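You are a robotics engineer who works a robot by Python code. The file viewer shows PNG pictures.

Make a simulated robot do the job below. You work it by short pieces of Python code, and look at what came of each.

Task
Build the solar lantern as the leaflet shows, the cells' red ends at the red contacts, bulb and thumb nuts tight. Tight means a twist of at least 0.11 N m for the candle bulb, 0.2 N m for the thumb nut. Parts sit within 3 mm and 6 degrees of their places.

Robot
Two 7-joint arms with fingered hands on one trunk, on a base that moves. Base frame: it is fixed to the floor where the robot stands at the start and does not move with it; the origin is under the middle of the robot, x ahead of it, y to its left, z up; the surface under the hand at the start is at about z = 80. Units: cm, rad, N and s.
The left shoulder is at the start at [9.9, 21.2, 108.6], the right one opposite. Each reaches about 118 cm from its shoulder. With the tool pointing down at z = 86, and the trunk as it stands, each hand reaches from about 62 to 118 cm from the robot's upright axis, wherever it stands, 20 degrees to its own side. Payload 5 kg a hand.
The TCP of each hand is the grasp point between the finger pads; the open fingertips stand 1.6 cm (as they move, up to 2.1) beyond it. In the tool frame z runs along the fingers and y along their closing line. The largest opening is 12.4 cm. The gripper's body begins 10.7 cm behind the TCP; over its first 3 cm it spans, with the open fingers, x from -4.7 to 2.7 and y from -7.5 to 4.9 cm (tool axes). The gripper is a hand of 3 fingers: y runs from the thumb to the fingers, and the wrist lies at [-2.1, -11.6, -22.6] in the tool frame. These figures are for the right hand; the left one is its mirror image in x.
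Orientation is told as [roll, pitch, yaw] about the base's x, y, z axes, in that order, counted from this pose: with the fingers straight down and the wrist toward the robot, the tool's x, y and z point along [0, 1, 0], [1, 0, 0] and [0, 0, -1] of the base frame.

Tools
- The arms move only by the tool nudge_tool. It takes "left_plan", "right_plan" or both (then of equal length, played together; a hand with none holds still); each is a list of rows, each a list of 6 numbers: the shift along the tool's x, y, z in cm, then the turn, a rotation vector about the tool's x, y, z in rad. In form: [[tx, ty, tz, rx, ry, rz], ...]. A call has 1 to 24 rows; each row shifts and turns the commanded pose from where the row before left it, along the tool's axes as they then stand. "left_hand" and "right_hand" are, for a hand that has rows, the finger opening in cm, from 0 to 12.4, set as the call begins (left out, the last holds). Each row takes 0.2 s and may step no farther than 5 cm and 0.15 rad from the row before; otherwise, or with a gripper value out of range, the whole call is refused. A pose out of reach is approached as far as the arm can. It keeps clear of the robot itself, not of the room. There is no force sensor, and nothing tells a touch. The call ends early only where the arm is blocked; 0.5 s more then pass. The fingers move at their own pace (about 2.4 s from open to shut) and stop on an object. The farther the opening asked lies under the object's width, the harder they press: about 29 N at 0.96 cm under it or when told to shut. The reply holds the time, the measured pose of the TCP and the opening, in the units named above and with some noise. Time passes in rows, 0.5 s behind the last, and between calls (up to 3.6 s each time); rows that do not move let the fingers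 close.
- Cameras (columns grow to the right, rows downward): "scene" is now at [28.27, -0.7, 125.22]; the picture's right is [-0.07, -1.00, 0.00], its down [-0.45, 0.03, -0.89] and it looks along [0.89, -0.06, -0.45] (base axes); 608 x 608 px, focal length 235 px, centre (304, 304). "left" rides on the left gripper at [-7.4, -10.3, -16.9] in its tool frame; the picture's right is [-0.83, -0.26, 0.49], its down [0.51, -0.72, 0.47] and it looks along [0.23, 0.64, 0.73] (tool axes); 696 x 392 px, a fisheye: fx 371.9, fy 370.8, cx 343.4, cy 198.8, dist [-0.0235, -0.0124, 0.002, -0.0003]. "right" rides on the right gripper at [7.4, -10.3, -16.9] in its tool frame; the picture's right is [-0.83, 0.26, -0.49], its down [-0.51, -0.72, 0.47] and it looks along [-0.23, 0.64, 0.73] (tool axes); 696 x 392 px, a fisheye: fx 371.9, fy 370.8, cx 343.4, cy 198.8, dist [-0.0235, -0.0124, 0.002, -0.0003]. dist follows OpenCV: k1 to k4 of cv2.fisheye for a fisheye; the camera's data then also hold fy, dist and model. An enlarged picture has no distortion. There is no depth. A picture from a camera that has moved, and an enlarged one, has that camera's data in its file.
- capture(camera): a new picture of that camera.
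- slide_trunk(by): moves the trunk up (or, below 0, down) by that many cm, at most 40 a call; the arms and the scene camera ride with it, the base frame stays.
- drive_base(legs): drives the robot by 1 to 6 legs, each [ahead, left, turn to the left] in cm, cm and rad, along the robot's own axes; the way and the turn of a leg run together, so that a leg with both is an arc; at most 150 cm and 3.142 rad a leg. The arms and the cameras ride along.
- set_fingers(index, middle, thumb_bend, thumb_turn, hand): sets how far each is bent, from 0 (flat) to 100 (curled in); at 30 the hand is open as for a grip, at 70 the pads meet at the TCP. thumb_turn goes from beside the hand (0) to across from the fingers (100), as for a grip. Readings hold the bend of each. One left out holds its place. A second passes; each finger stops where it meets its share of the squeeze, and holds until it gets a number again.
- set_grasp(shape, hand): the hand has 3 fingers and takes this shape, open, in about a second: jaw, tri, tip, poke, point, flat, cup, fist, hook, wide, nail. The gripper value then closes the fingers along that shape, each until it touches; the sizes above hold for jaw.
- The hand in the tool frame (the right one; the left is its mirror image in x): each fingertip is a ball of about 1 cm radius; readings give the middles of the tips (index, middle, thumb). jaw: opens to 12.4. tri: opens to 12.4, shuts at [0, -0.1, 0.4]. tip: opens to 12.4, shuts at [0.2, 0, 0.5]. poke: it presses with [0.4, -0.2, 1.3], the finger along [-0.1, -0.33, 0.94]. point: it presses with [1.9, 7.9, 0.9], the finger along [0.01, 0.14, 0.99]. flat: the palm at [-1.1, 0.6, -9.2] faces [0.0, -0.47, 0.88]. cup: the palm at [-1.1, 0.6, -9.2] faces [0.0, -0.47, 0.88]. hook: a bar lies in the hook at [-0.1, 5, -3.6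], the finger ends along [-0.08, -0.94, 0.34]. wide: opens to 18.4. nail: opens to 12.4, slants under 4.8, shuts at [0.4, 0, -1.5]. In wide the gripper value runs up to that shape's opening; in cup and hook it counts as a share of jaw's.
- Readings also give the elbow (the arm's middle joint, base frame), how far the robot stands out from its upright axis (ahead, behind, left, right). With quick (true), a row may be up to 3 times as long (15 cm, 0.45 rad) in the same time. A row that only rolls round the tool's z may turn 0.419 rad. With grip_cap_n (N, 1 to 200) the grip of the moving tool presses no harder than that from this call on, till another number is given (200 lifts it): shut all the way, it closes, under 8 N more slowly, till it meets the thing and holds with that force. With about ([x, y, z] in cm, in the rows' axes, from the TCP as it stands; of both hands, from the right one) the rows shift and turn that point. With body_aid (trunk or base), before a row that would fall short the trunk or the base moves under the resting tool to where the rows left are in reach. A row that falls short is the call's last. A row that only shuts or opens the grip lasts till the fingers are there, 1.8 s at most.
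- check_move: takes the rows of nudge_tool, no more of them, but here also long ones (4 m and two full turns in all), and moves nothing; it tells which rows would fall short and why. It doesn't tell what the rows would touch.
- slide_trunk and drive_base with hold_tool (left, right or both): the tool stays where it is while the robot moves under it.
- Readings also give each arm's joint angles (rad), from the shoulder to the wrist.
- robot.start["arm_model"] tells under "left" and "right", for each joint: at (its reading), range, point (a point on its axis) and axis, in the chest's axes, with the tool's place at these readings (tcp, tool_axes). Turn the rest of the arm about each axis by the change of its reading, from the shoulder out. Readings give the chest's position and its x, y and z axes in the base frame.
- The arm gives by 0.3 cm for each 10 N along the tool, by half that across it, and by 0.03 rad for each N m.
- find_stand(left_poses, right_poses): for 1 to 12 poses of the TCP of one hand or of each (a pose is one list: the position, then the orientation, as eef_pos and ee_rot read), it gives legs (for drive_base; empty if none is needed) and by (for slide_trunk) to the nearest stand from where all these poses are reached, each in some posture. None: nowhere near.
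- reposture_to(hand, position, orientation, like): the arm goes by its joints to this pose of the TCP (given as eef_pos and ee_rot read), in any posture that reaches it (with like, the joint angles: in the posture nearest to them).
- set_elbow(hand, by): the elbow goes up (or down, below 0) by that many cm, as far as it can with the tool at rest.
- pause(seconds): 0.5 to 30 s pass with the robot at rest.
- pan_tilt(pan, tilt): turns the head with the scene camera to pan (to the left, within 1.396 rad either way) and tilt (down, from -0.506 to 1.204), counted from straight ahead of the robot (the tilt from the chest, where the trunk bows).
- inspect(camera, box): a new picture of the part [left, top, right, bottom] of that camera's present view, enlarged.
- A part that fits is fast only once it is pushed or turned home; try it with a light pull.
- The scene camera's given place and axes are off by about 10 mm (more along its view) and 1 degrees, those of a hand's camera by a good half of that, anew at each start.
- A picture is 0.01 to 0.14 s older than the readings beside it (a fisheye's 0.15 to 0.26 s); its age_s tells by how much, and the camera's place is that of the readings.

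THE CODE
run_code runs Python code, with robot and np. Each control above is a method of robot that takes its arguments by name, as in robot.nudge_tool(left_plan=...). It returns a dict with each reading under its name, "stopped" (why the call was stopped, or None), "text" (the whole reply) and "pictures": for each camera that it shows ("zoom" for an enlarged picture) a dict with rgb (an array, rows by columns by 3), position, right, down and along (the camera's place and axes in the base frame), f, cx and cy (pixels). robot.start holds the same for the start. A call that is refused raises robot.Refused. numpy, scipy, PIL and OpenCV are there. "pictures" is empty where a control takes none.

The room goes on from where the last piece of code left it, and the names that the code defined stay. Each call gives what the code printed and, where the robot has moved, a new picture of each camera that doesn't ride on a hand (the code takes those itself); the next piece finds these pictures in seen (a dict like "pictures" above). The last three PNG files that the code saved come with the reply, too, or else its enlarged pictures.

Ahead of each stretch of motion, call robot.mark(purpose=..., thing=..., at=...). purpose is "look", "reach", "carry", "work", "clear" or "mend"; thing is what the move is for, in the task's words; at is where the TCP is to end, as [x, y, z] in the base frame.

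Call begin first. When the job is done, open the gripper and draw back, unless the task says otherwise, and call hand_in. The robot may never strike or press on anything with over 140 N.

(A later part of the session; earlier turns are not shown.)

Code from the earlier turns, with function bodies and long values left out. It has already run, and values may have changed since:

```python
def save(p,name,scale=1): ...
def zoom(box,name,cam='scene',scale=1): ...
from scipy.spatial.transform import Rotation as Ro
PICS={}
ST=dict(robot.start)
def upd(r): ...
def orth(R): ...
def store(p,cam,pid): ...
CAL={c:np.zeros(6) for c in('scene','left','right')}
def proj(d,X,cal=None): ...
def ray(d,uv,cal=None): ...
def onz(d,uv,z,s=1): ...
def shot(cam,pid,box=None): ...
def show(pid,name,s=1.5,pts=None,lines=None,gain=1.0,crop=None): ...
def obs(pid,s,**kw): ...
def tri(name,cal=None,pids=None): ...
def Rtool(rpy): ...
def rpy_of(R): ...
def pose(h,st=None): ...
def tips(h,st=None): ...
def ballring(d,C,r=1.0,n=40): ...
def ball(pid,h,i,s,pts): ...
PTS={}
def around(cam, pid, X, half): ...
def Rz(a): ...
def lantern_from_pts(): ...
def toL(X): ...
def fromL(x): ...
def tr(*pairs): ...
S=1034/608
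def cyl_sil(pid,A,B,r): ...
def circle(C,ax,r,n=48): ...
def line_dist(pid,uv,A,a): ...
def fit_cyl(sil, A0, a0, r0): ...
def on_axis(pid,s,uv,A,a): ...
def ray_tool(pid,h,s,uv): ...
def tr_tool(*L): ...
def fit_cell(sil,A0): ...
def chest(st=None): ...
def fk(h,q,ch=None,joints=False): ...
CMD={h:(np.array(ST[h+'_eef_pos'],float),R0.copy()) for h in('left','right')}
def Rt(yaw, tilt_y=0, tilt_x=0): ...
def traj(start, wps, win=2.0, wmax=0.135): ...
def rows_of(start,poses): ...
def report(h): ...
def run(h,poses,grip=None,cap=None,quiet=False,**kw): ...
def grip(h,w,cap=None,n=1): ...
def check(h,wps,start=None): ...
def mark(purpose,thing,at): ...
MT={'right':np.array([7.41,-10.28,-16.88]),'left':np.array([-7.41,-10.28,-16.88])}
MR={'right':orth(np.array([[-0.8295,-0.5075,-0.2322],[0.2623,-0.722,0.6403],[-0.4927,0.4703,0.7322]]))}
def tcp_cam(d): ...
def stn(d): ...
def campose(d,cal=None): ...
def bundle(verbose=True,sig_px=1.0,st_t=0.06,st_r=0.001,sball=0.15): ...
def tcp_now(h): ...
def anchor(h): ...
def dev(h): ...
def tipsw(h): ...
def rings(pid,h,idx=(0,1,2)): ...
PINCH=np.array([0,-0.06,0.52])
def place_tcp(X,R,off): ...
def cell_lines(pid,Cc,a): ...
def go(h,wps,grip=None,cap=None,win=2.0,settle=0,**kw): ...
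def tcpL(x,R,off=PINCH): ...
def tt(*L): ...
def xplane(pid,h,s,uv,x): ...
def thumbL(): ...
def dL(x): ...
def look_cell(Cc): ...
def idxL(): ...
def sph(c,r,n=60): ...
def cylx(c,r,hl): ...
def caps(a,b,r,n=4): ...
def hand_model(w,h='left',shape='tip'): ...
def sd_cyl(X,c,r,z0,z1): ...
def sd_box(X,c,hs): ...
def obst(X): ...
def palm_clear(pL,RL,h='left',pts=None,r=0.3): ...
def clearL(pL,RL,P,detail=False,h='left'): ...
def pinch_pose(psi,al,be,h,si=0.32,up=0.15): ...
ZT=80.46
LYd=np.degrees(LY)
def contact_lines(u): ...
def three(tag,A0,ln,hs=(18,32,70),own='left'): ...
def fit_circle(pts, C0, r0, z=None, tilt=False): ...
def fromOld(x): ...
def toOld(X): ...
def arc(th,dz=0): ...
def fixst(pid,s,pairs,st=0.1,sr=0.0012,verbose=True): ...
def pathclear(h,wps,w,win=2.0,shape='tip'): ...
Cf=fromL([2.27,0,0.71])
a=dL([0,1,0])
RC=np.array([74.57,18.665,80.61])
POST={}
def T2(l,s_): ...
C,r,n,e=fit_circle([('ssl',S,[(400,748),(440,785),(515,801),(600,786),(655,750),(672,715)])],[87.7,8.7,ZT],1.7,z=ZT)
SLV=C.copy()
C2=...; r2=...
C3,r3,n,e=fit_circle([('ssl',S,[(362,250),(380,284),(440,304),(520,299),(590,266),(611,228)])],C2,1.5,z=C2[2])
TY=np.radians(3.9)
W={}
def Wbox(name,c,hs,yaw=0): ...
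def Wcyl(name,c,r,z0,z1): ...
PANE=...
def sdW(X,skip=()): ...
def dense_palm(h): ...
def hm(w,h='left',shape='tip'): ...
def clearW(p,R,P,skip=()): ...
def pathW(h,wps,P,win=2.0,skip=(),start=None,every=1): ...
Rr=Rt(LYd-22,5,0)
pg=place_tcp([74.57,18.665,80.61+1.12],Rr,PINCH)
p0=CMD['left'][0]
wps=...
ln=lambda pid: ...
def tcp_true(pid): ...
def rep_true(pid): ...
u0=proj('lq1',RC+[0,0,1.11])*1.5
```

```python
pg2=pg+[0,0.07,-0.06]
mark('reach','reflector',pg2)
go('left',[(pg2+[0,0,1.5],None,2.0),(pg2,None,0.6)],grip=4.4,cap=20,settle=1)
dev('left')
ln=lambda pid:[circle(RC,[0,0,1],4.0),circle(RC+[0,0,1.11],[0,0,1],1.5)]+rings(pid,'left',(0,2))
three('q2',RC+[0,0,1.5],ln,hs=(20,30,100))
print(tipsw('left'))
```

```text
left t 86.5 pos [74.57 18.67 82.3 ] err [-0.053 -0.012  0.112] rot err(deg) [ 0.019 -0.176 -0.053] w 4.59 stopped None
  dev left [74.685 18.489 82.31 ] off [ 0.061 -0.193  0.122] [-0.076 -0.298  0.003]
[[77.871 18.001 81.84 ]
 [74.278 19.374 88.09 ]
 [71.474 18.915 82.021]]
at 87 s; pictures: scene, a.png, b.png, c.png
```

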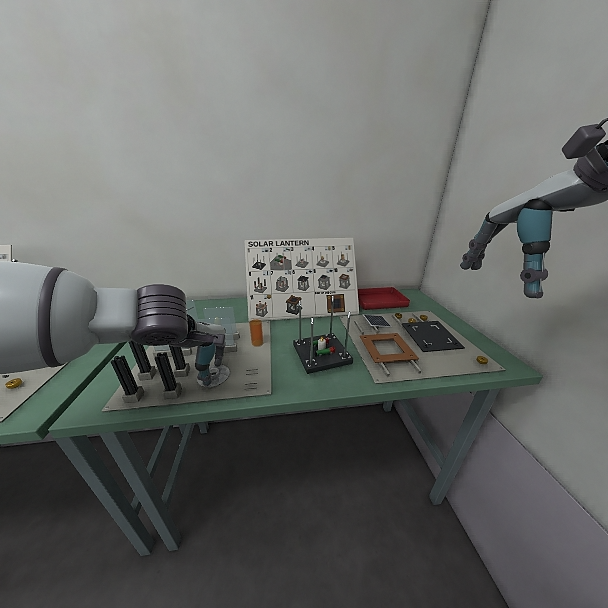

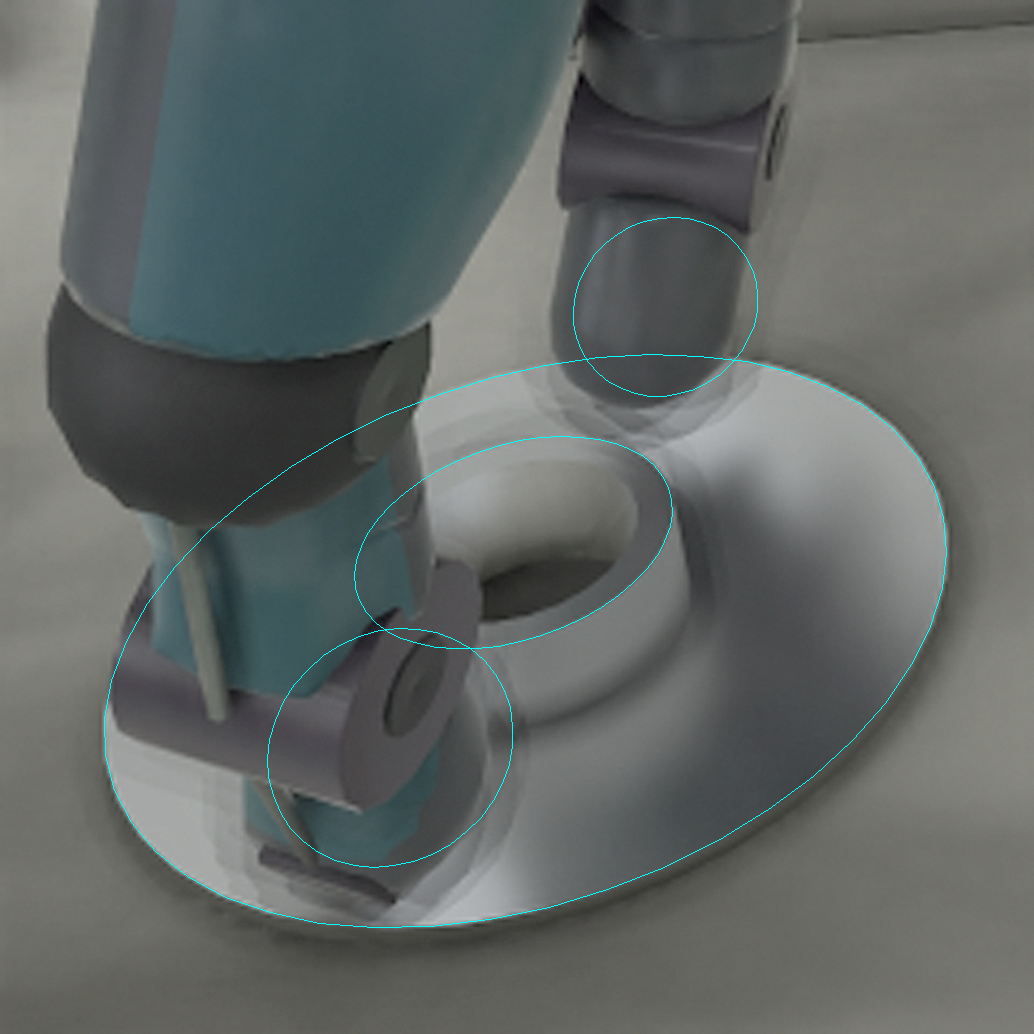

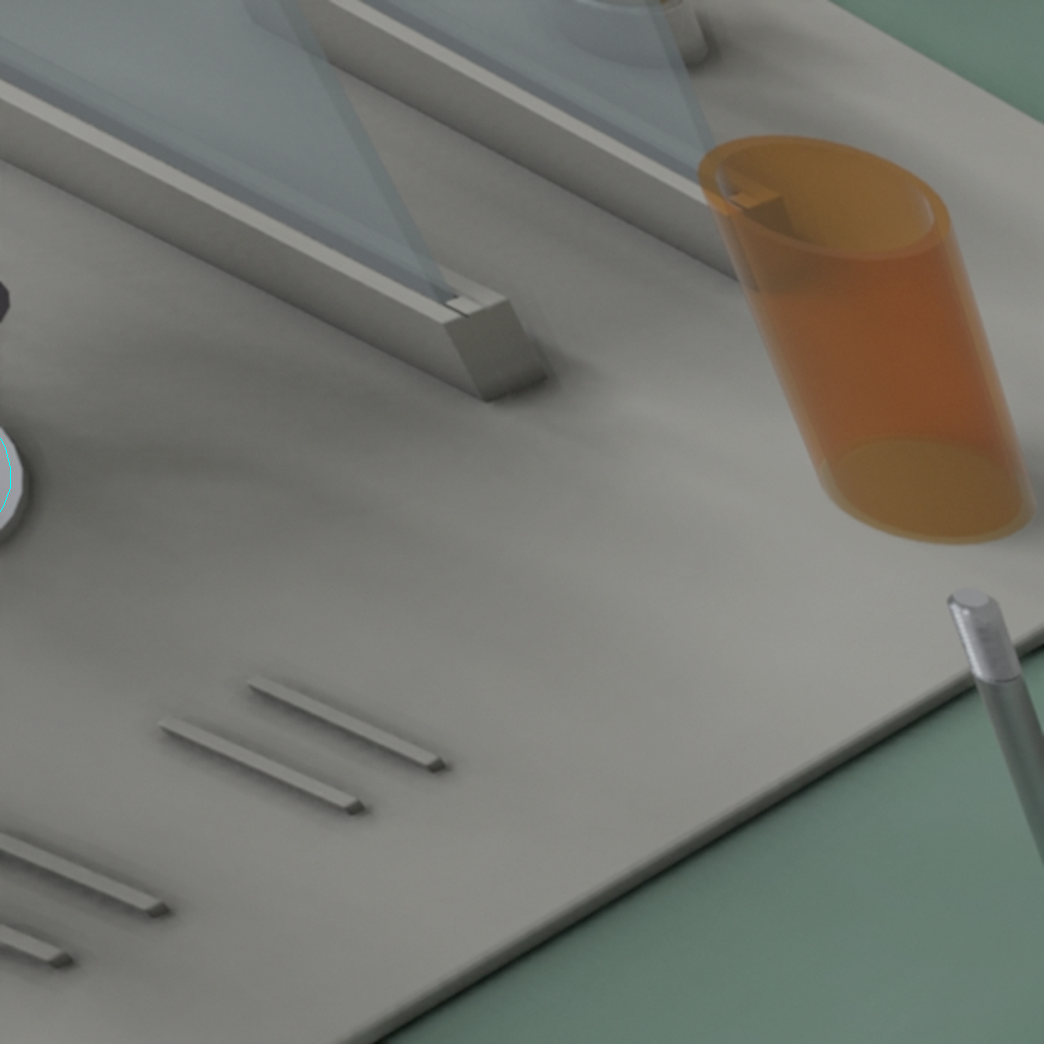

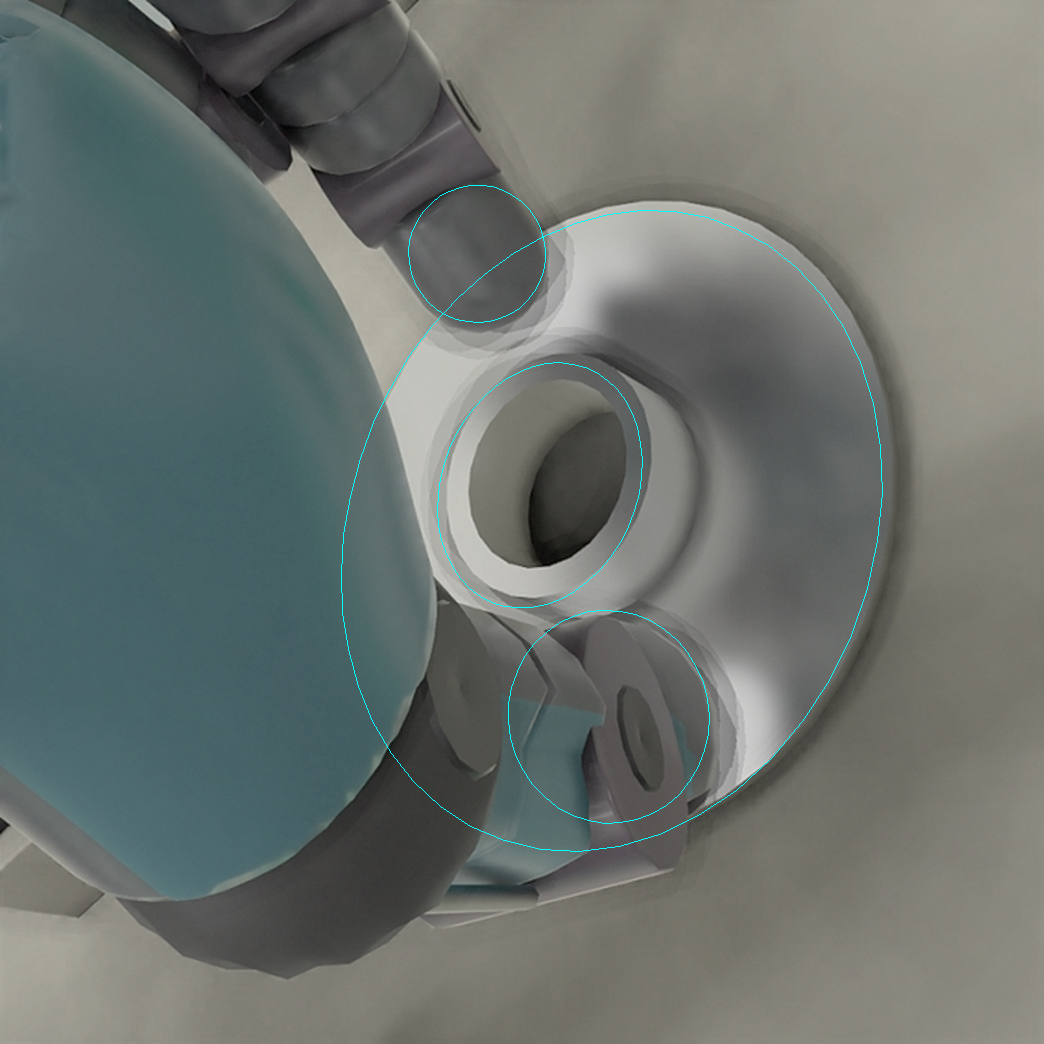

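```python
p=CMD['left'][0]+[0,0,-0.12]
run('left',[(p,Rr)]*5,grip=0,cap=10)
print(ST['left_fingertips'],ST['left_bend'])
dev('left')
around('scene','sq3',RC+[0,0,1.5],20); show('sq3','a.png',s=1.7,gain=1.3,lines=ln('sq3'))
around('left','lq3',RC+[0,0,1.5],100); show('lq3','b.png',s=1.5,gain=1.3,lines=ln('lq3'))
```

```text
left t 88.0 pos [74.78 18.57 82.38] err [ 0.157 -0.112  0.312] rot err(deg) [-0.073 -0.857  0.061] w 1.78 stopped None
[[-0.19, 1.86, 0.72], [1.32, -0.49, -5.69], [-0.08, -2.71, 0.41]] [61.0, 93.0, 61.0, 100.0]
  dev left [74.927 18.607 82.511] off [ 0.304 -0.075  0.443] [-0.098 -0.817  0.025]
at 88 s; pictures: scene, a.png, b.png
```

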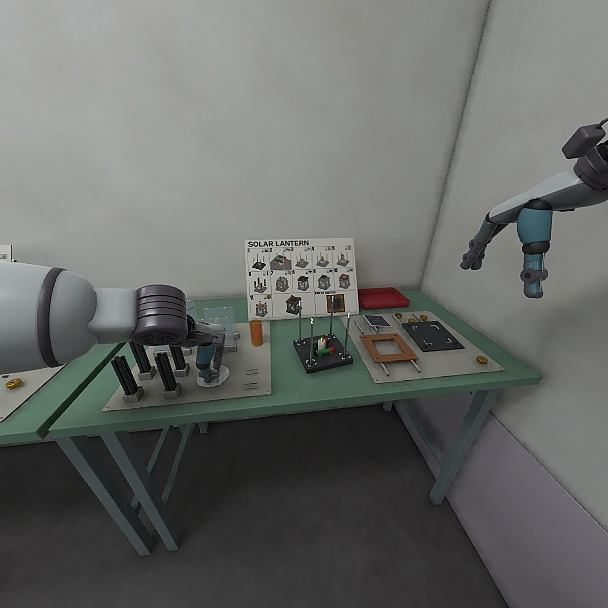

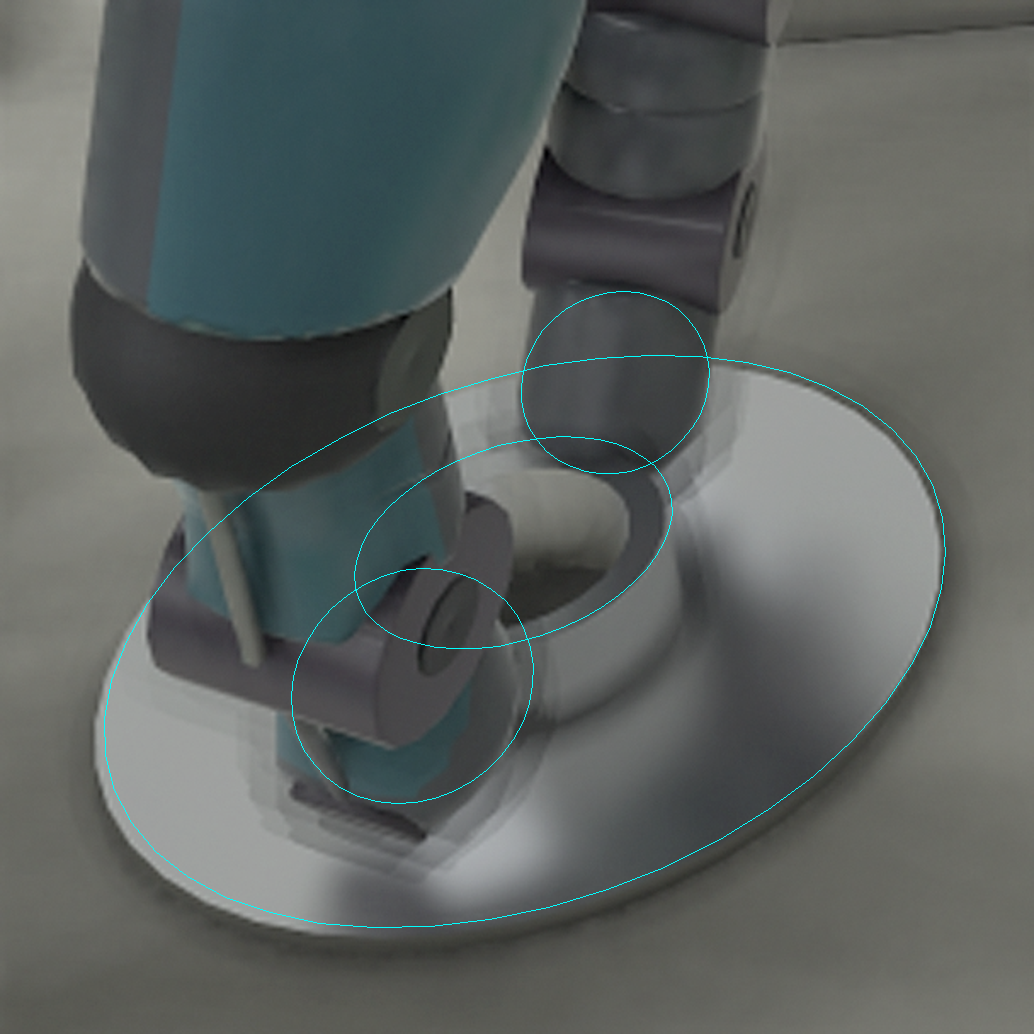

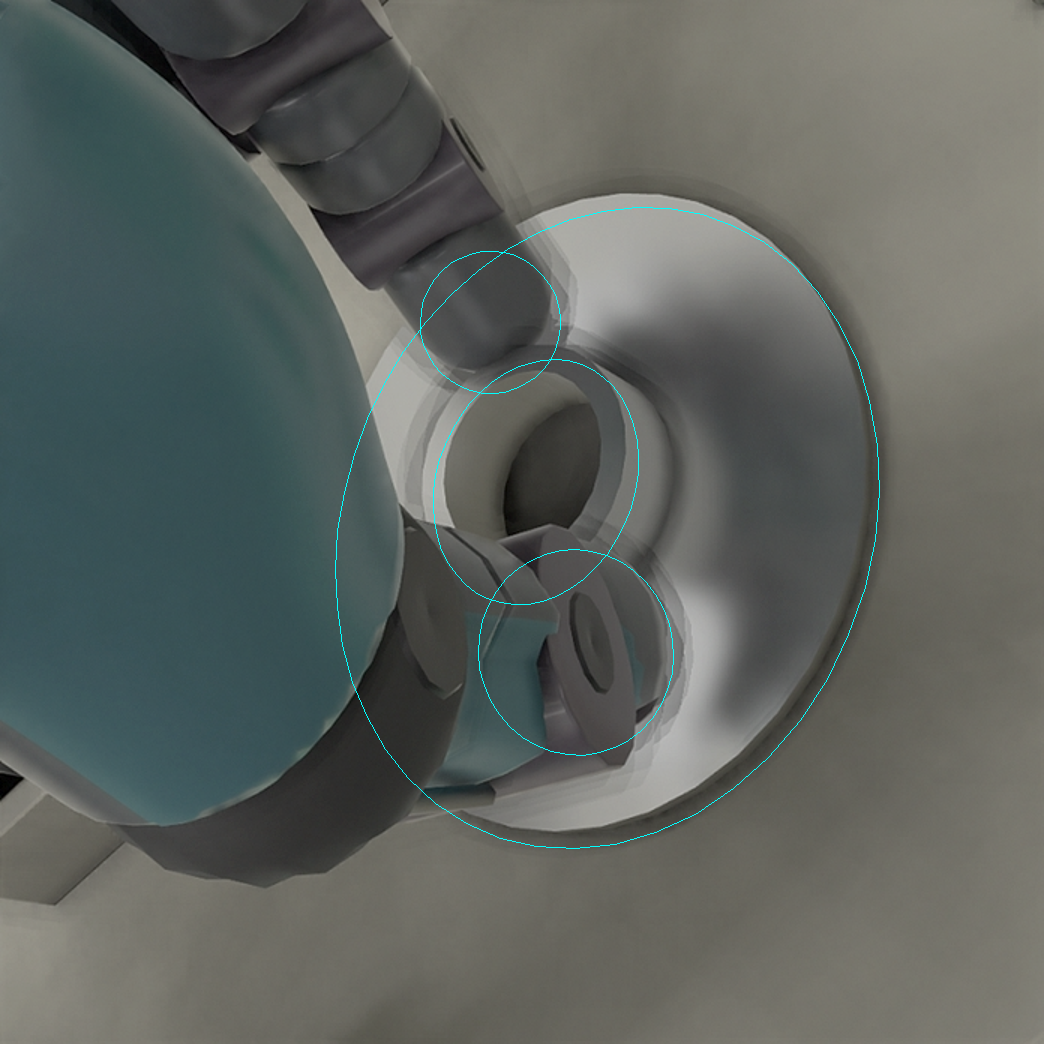

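```python
p=CMD['left'][0]+[0,0,3.0]
mark('carry','reflector',fromL([0,0,3.5]))
go('left',[(CMD['left'][0]+[0,0,1.0],None,0.5),(p,None,1.0)],settle=1)
print(ST['left_fingertips'],ST['left_bend'])
dev('left')
RC2=RC+[0,0,2.65]
ln2=lambda pid:[circle(RC2,[0,0,1],4.0),circle(RC2+[0,0,1.11],[0,0,1],1.5)]
around('scene','sq4',RC2+[0,0,1.0],22); show('sq4','a.png',s=1.7,gain=1.3,lines=ln2('sq4'))
around('left','lq4',RC2+[0,0,1.0],100); show('lq4','b.png',s=1.5,gain=1.3,lines=ln2('lq4'))
```

```text
left t 89.5 pos [74.66 18.66 85.09] err [ 0.037 -0.022  0.022] rot err(deg) [-0.11  -0.274  0.118] w 1.6 stopped None
[[-0.19, 1.77, 0.63], [1.15, -0.39, -6.99], [-0.03, -2.52, 0.48]] [63.0, 100.0, 62.0, 100.0]
  dev left [74.538 18.658 85.076] off [-0.085 -0.024  0.008] [-0.027 -0.299  0.131]
at 90 s; pictures: scene, a.png, b.png
```

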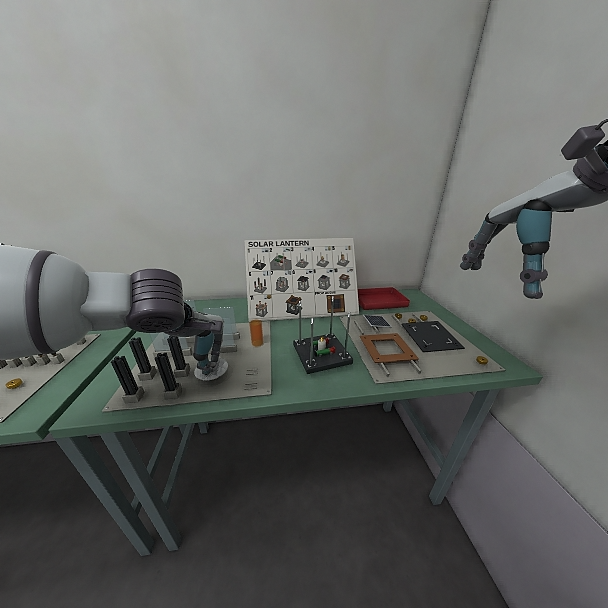

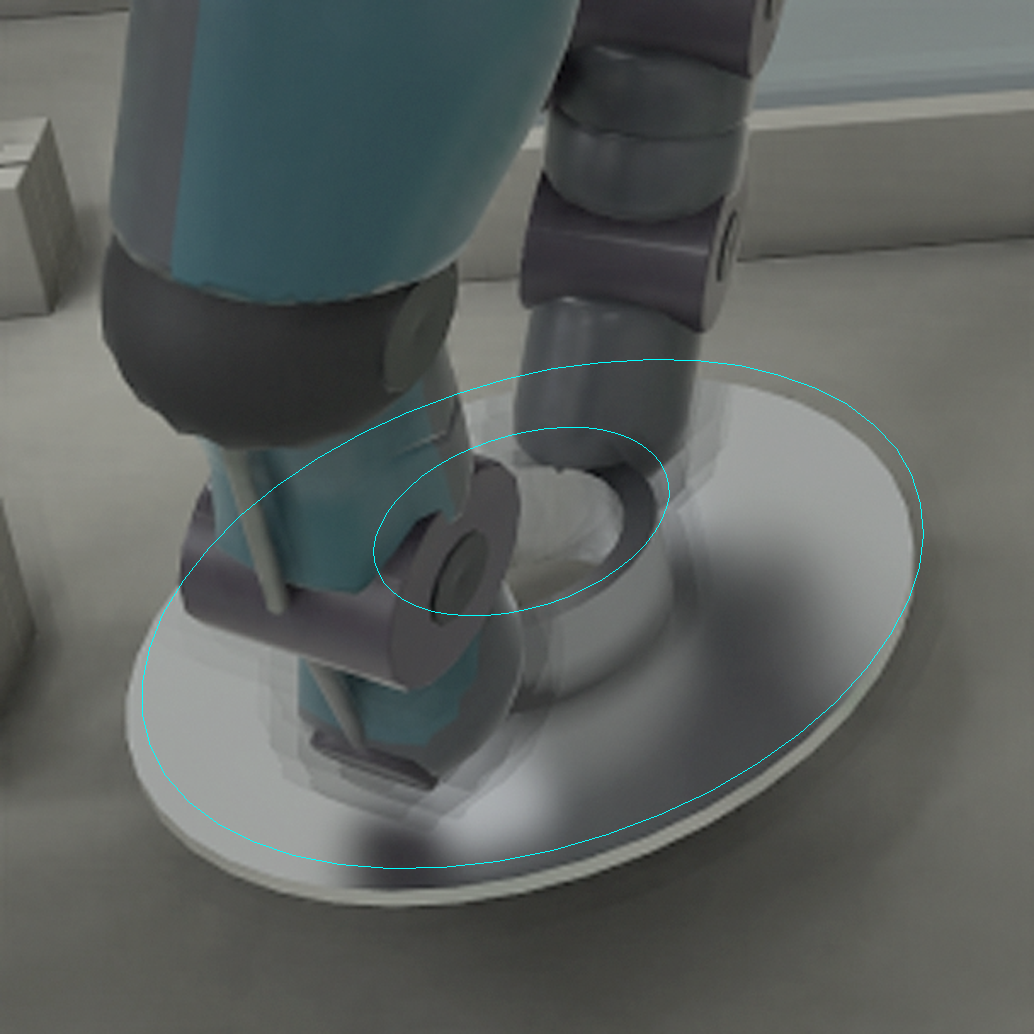

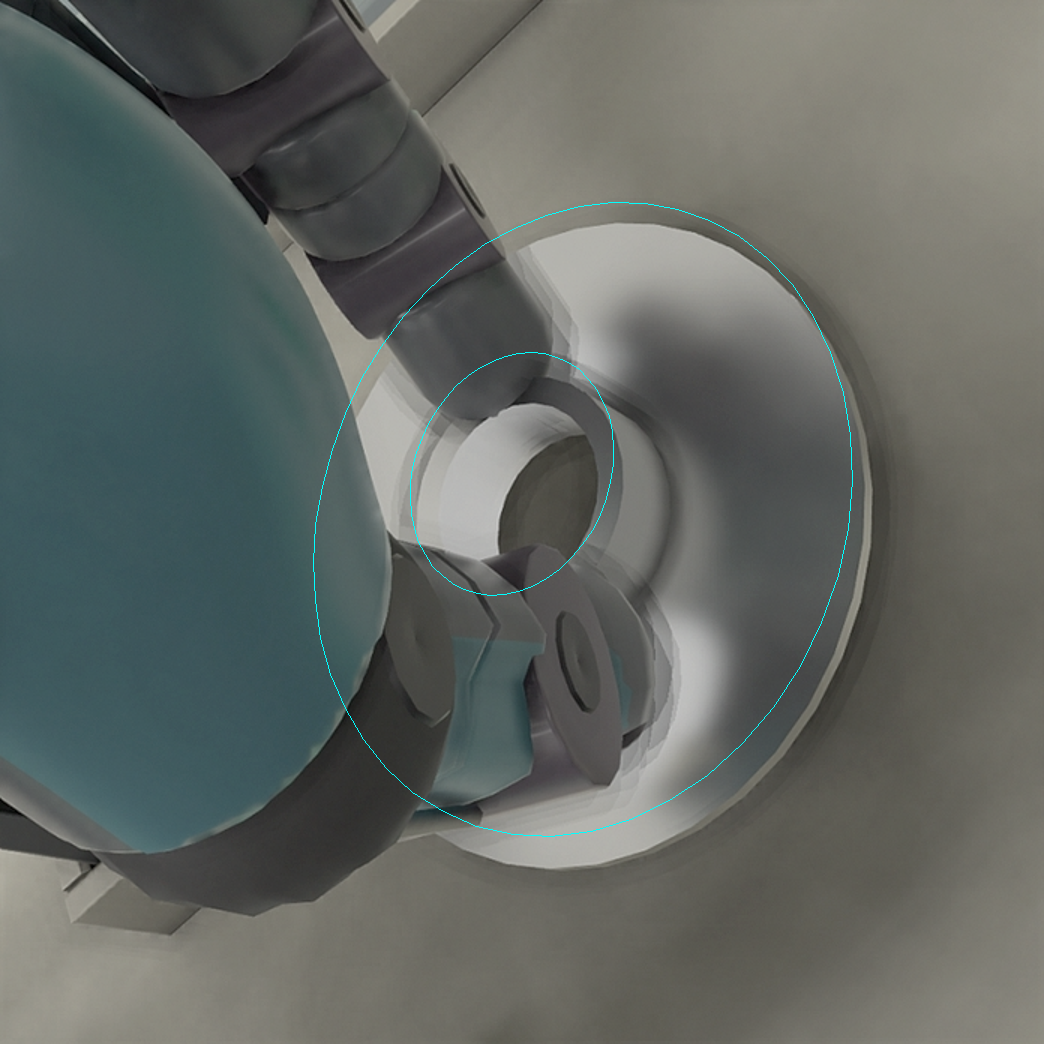

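```python
box=None
robot.pause(seconds=1.0)
around('left','lq5',RC2+[0,0,1.0],100); show('lq5','b.png',s=1.5,gain=1.3,lines=ln2('lq5'))
around('scene','sq5',RC2+[0,0,1.0],22); show('sq5','a.png',s=1.7,gain=1.3,lines=ln2('sq5'))
r=upd(robot.capture(camera='left')); print(r.get('left_width'),r.get('left_fingertips'),r.get('time_s'))
```

```text
None None None
at 91 s; pictures: scene, b.png, a.png
```

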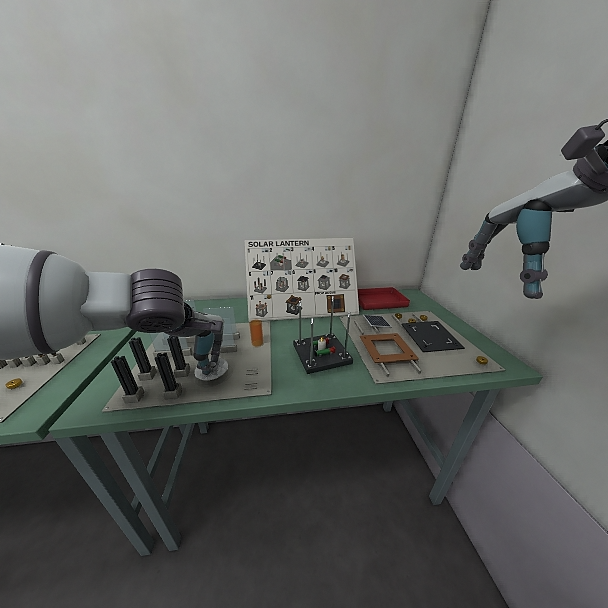

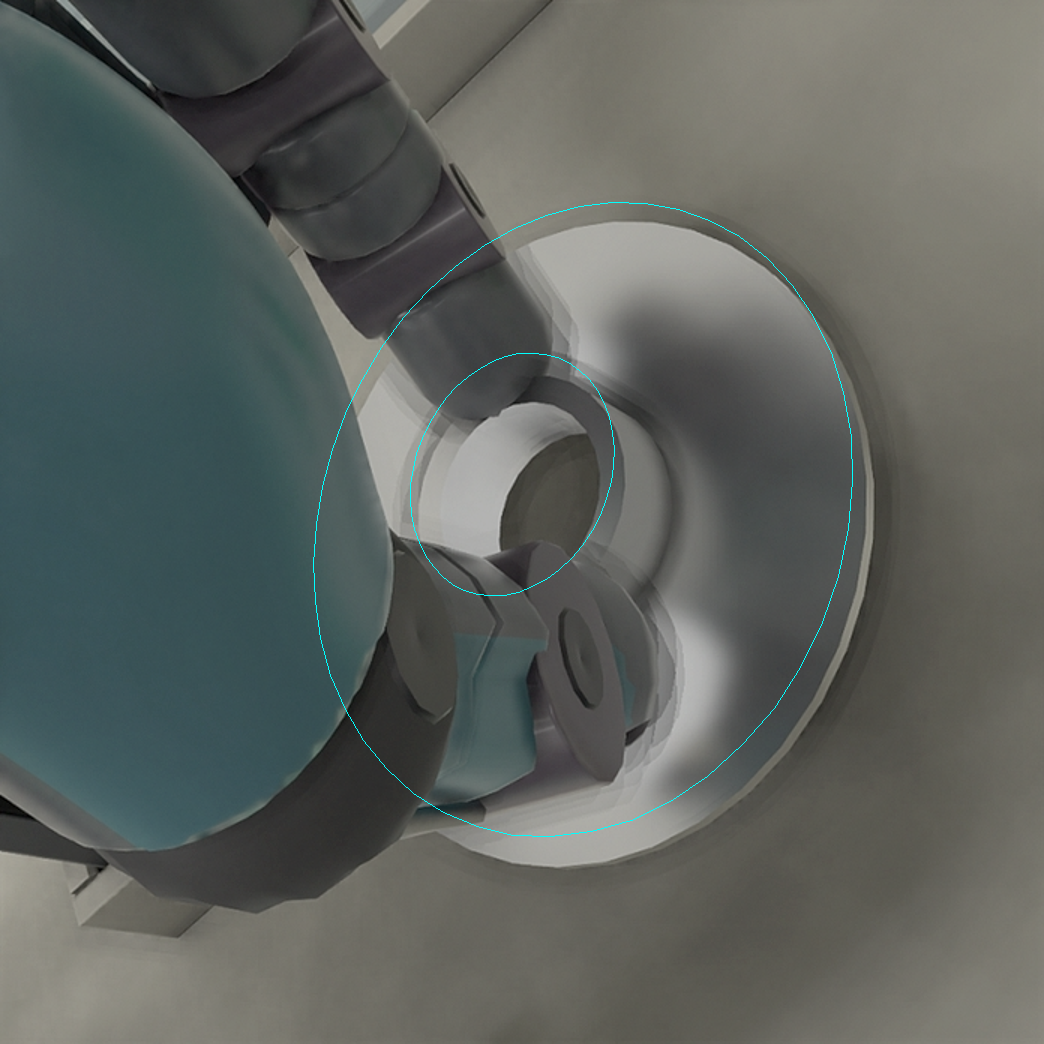

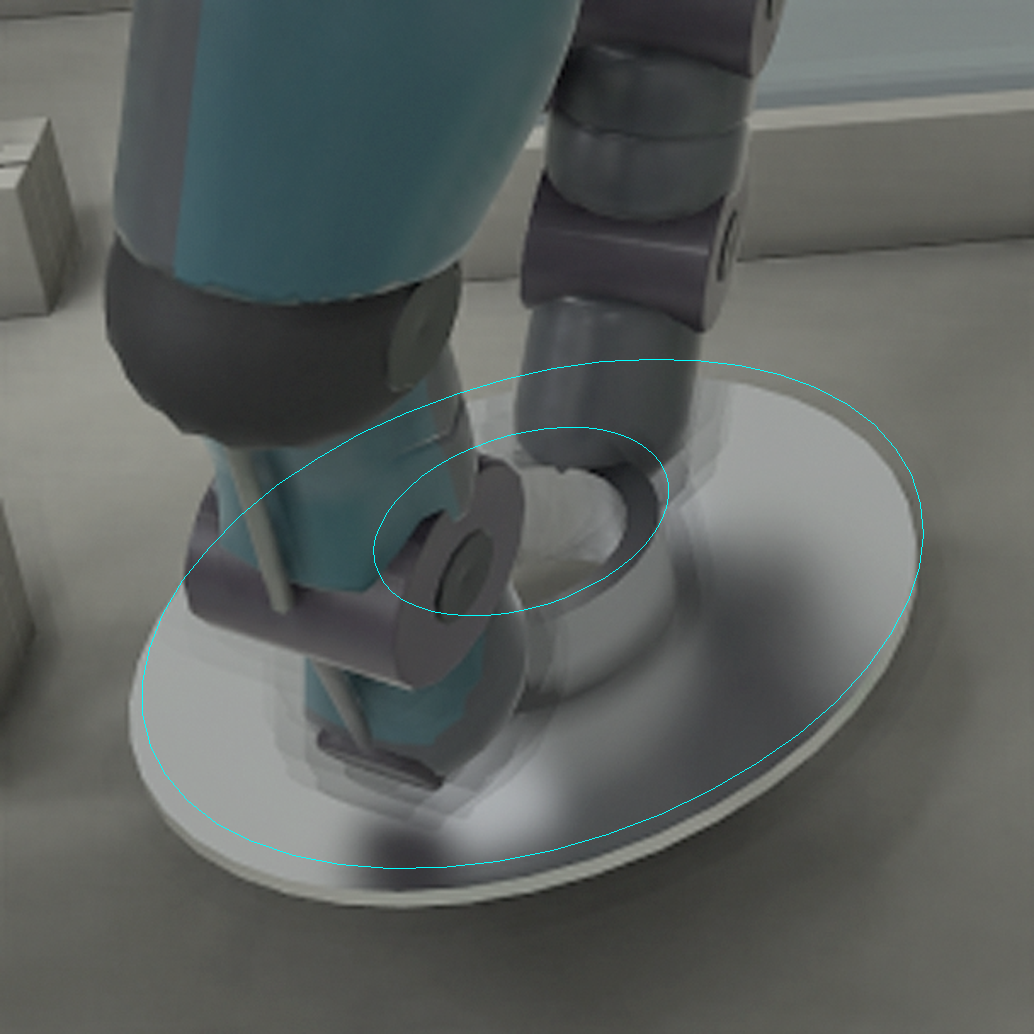

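```python
def edge_snap(pid,s,pts3,rng=6,sign=0,chan=None,mask=None):
    # snap projected model curve to the strongest edge across it; returns display px list
    from scipy.ndimage import map_coordinates,gaussian_filter
    im=PICS[pid]['rgb'].astype(float); im=np.stack([gaussian_filter(im[...,i],0.8) for i in range(3)],-1)
    q=proj(pid,np.array(pts3)); t=np.gradient(q,axis=0); t/=np.linalg.norm(t,axis=1)[:,None]; n=np.c_[t[:,1],-t[:,0]]
    out=[]; ks=np.arange(-rng,rng+0.01,0.25)
    for i in range(len(q)):
        P=q[i]+ks[:,None]*n[i]
        if P.min()<1 or P[:,0].max()>im.shape[1]-2 or P[:,1].max()>im.shape[0]-2: continue
        pr=np.stack([map_coordinates(im[...,c],[P[:,1]-0.5,P[:,0]-0.5],order=1) for c in range(3)],-1)
        g=np.linalg.norm(np.gradient(pr,axis=0),axis=1); j=g.argmax()
        if 0<j<len(ks)-1: out.append((P[j]*s,g[j]))
    return out
pl=[(520,248),(570,230),(630,221),(700,233),(760,262),(820,325),(855,410),(867,490),(860,570),(835,655),(640,852),(560,867),(480,855)]
psn=[(131,700),(160,780),(240,850),(350,885),(420,890),(520,876),(640,832),(760,765),(850,690),(905,615),(917,550),(880,455),(800,400),(720,379)]
C,r,n,e=fit_circle([('lq5',1.5,pl),('sq5',S,psn)],RC2,4.0,tilt=True); print(C,r,np.degrees(n),e)
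p,R=CMD['left']; print('in tool (CMD)',R.T@(C-p),R.T@n); pt,Rt_=tcp_true('lq5'); print('in tool (cam)',Rt_.T@(C-pt),Rt_.T@n,pt-p)
Cc_=C;nn=n
show('lq5','b.png',s=1.5,gain=1.3,lines=[circle(C,n,r),circle(C+1.11*n,n,1.5),circle(C+1.11*n,n,1.16),circle(C-0.15*n,n,1.16)])
show('sq5','a.png',s=1.7,gain=1.3,lines=[circle(C,n,r),circle(C+1.11*n,n,1.5),circle(C+1.11*n,n,1.16),circle(C-0.15*n,n,1.16)])
```

```text
[74.1   18.595 83.476] 3.9543491845235628 [-0.024 -0.126 57.296] 0.029365002595217272
in tool (CMD) [-0.294 -0.507  1.572] [ 0.085 -0.    -0.996]
in tool (cam) [-0.263 -0.448  1.574] [ 0.086  0.005 -0.996] [-0.072 -0.022  0.001]
at 91 s; pictures: b.png, a.png
```

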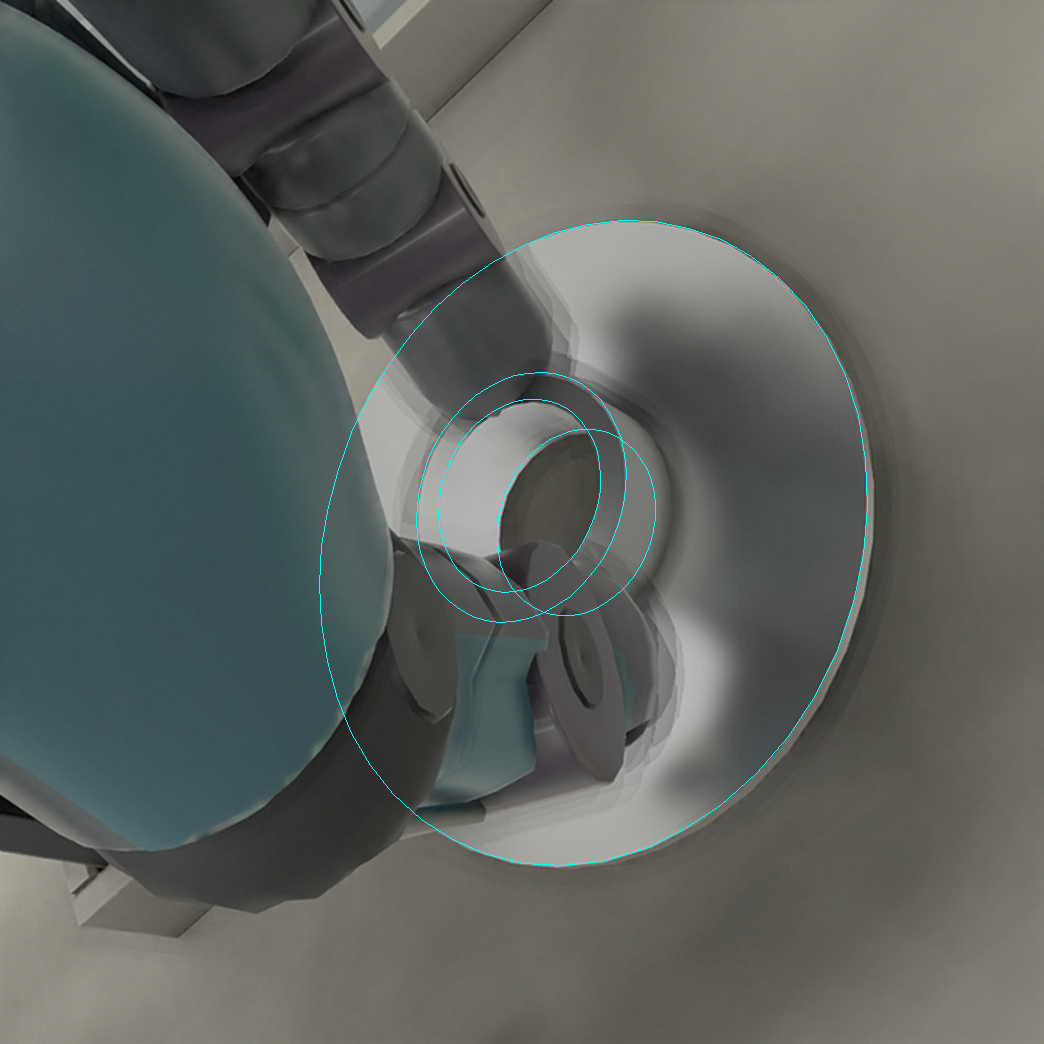

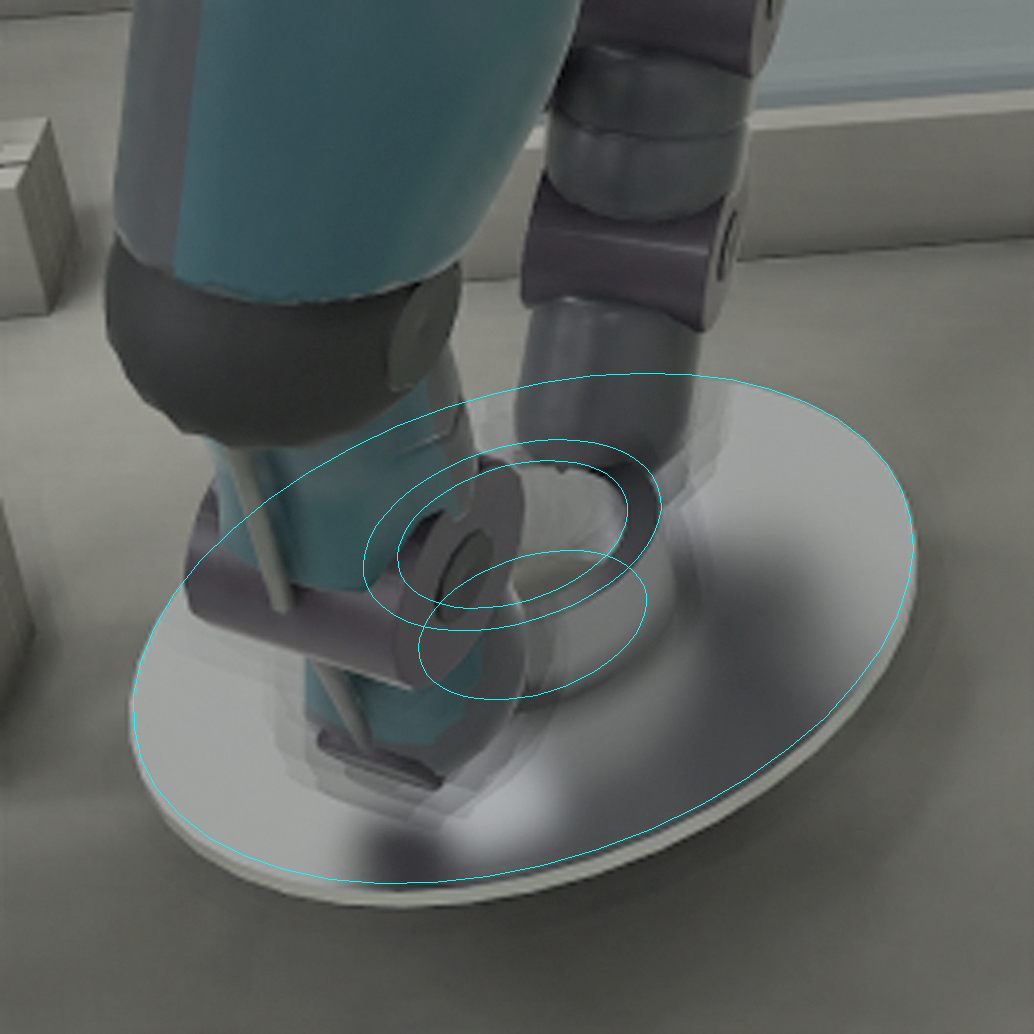

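```python
OFF=np.array([-0.28,-0.47,1.6]); SK=PTS['stud'].copy(); SK[2]=0
def disc_pts(off,nt): return np.vstack([circle(off,nt,rr,40) for rr in(4.0,3.3,2.6,1.9,1.2)])
P=hm(2.5); P['disc']=disc_pts(OFF,Rr.T@[0,0,1])
pa=place_tcp(SK+[0,0,84.97+0.15+0.6],Rr,OFF); p0=CMD['left'][0]
wps=[(p0+[0,-0.5,5],None,2.5),([76.5,10,99.8],None,4),([80.5,-5,100.3],None,4),([pa[0],pa[1],99.8],None,3.5),(pa+[0,0,4],None,3.2),(pa,None,1.3)]
ps=pathW('left',wps,P,skip=('stud',))
```

```text
[74.6 18.6 85.7] [('disc', 3.4, 'pholdFR'), ('tdist', 4.38, 'postNR')]
[74.6 18.4 87.5] [('disc', 3.6, 'postFR'), ('tdist', 4.63, 'postNR')]
[74.7 17.7 90. ] [('disc', 4.31, 'postFR'), ('mid', 5.34, 'paneR1')]
[75.2 15.9 92.8] [('idist', 5.93, 'paneR1'), ('disc', 6.04, 'paneR1')]
[75.7 13.4 95.7] [('disc', 6.15, 'paneR1'), ('itip', 7.06, 'paneR1')]
[76.3 10.8 98.4] [('disc', 7.71, 'paneR1'), ('itip', 9.03, 'paneR1')]
[77.1  7.6 99.8] [('disc', 9.48, 'paneR1'), ('itip', 11.26, 'paneR1')]
[ 78.1   3.9 100. ] [('disc', 6.96, 'rodNL'), ('idist', 8.41, 'rodFL')]
[ 79.1   0.2 100.1] [('disc', 3.94, 'rodNL'), ('itip', 5.68, 'rodFL')]
[ 80.1  -3.5 100.2] [('disc', 2.41, 'rodNL'), ('itip', 3.67, 'rodFL')]
[ 81.2  -6.9 100.1] [('disc', 2.25, 'rodNL'), ('ttip', 3.26, 'rodNL')]
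[82.2 -9.5 99.3] [('disc', 2.45, 'rodNL'), ('ttip', 3.87, 'rodNL')]
[ 82.5 -10.5  97. ] [('idist', 2.68, 'rodFR'), ('disc', 2.72, 'rodFR')]
[ 82.5 -10.5  93.9] [('iprox', 1.61, 'rodFR'), ('idist', 2.14, 'rodFR')]
[ 82.5 -10.5  91.4] [('iprox', 0.97, 'rodFR'), ('tdist', 1.53, 'rodNL')]
[ 82.5 -10.5  89.9] [('iprox', 0.97, 'rodFR'), ('tdist', 1.24, 'rodNL')]
[ 82.5 -10.5  88.6] [('iprox', 0.97, 'rodFR'), ('tdist', 1.24, 'rodNL')]
[ 82.5 -10.5  87.7] [('palm', 0.82, 'rodFR'), ('iprox', 0.97, 'rodFR')]
[ 82.5 -10.5  87.3] [('disc', 0.76, 'socket'), ('palm', 0.79, 'rodFR')]
at 91 s; pictures: none, as the robot has not moved
```

```python
mark('carry','reflector',pa-[0,0,1.9])
go('left',wps,settle=2)
dev('left')
Cd=CMD['left'][0]+Rr@OFF; z=np.array([0,0,1.])
ln=lambda pid:[circle(Cd,z,4.0),circle(Cd+1.11*z,z,1.5),circle(Cd+1.11*z,z,1.16),circle(PTS['stud'],z,0.3)]
three('q6',Cd,ln,hs=(20,32,100))
print(ST['left_fingertips'])
```

```text
left t 94.8 pos [ 82.62 -10.5   87.31] err [ 0.084 -0.027 -0.028] rot err(deg) [ 0.132 -0.191  0.004] w 1.59 stopped None
  dev left [ 82.577 -10.573  87.35 ] off [ 0.041 -0.101  0.012] [-0.034 -0.274  0.084]
[[-0.19, 1.77, 0.63], [1.23, -0.29, -7.08], [-0.02, -2.41, 0.35]]
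at 95 s; pictures: scene, a.png, b.png, c.png
```

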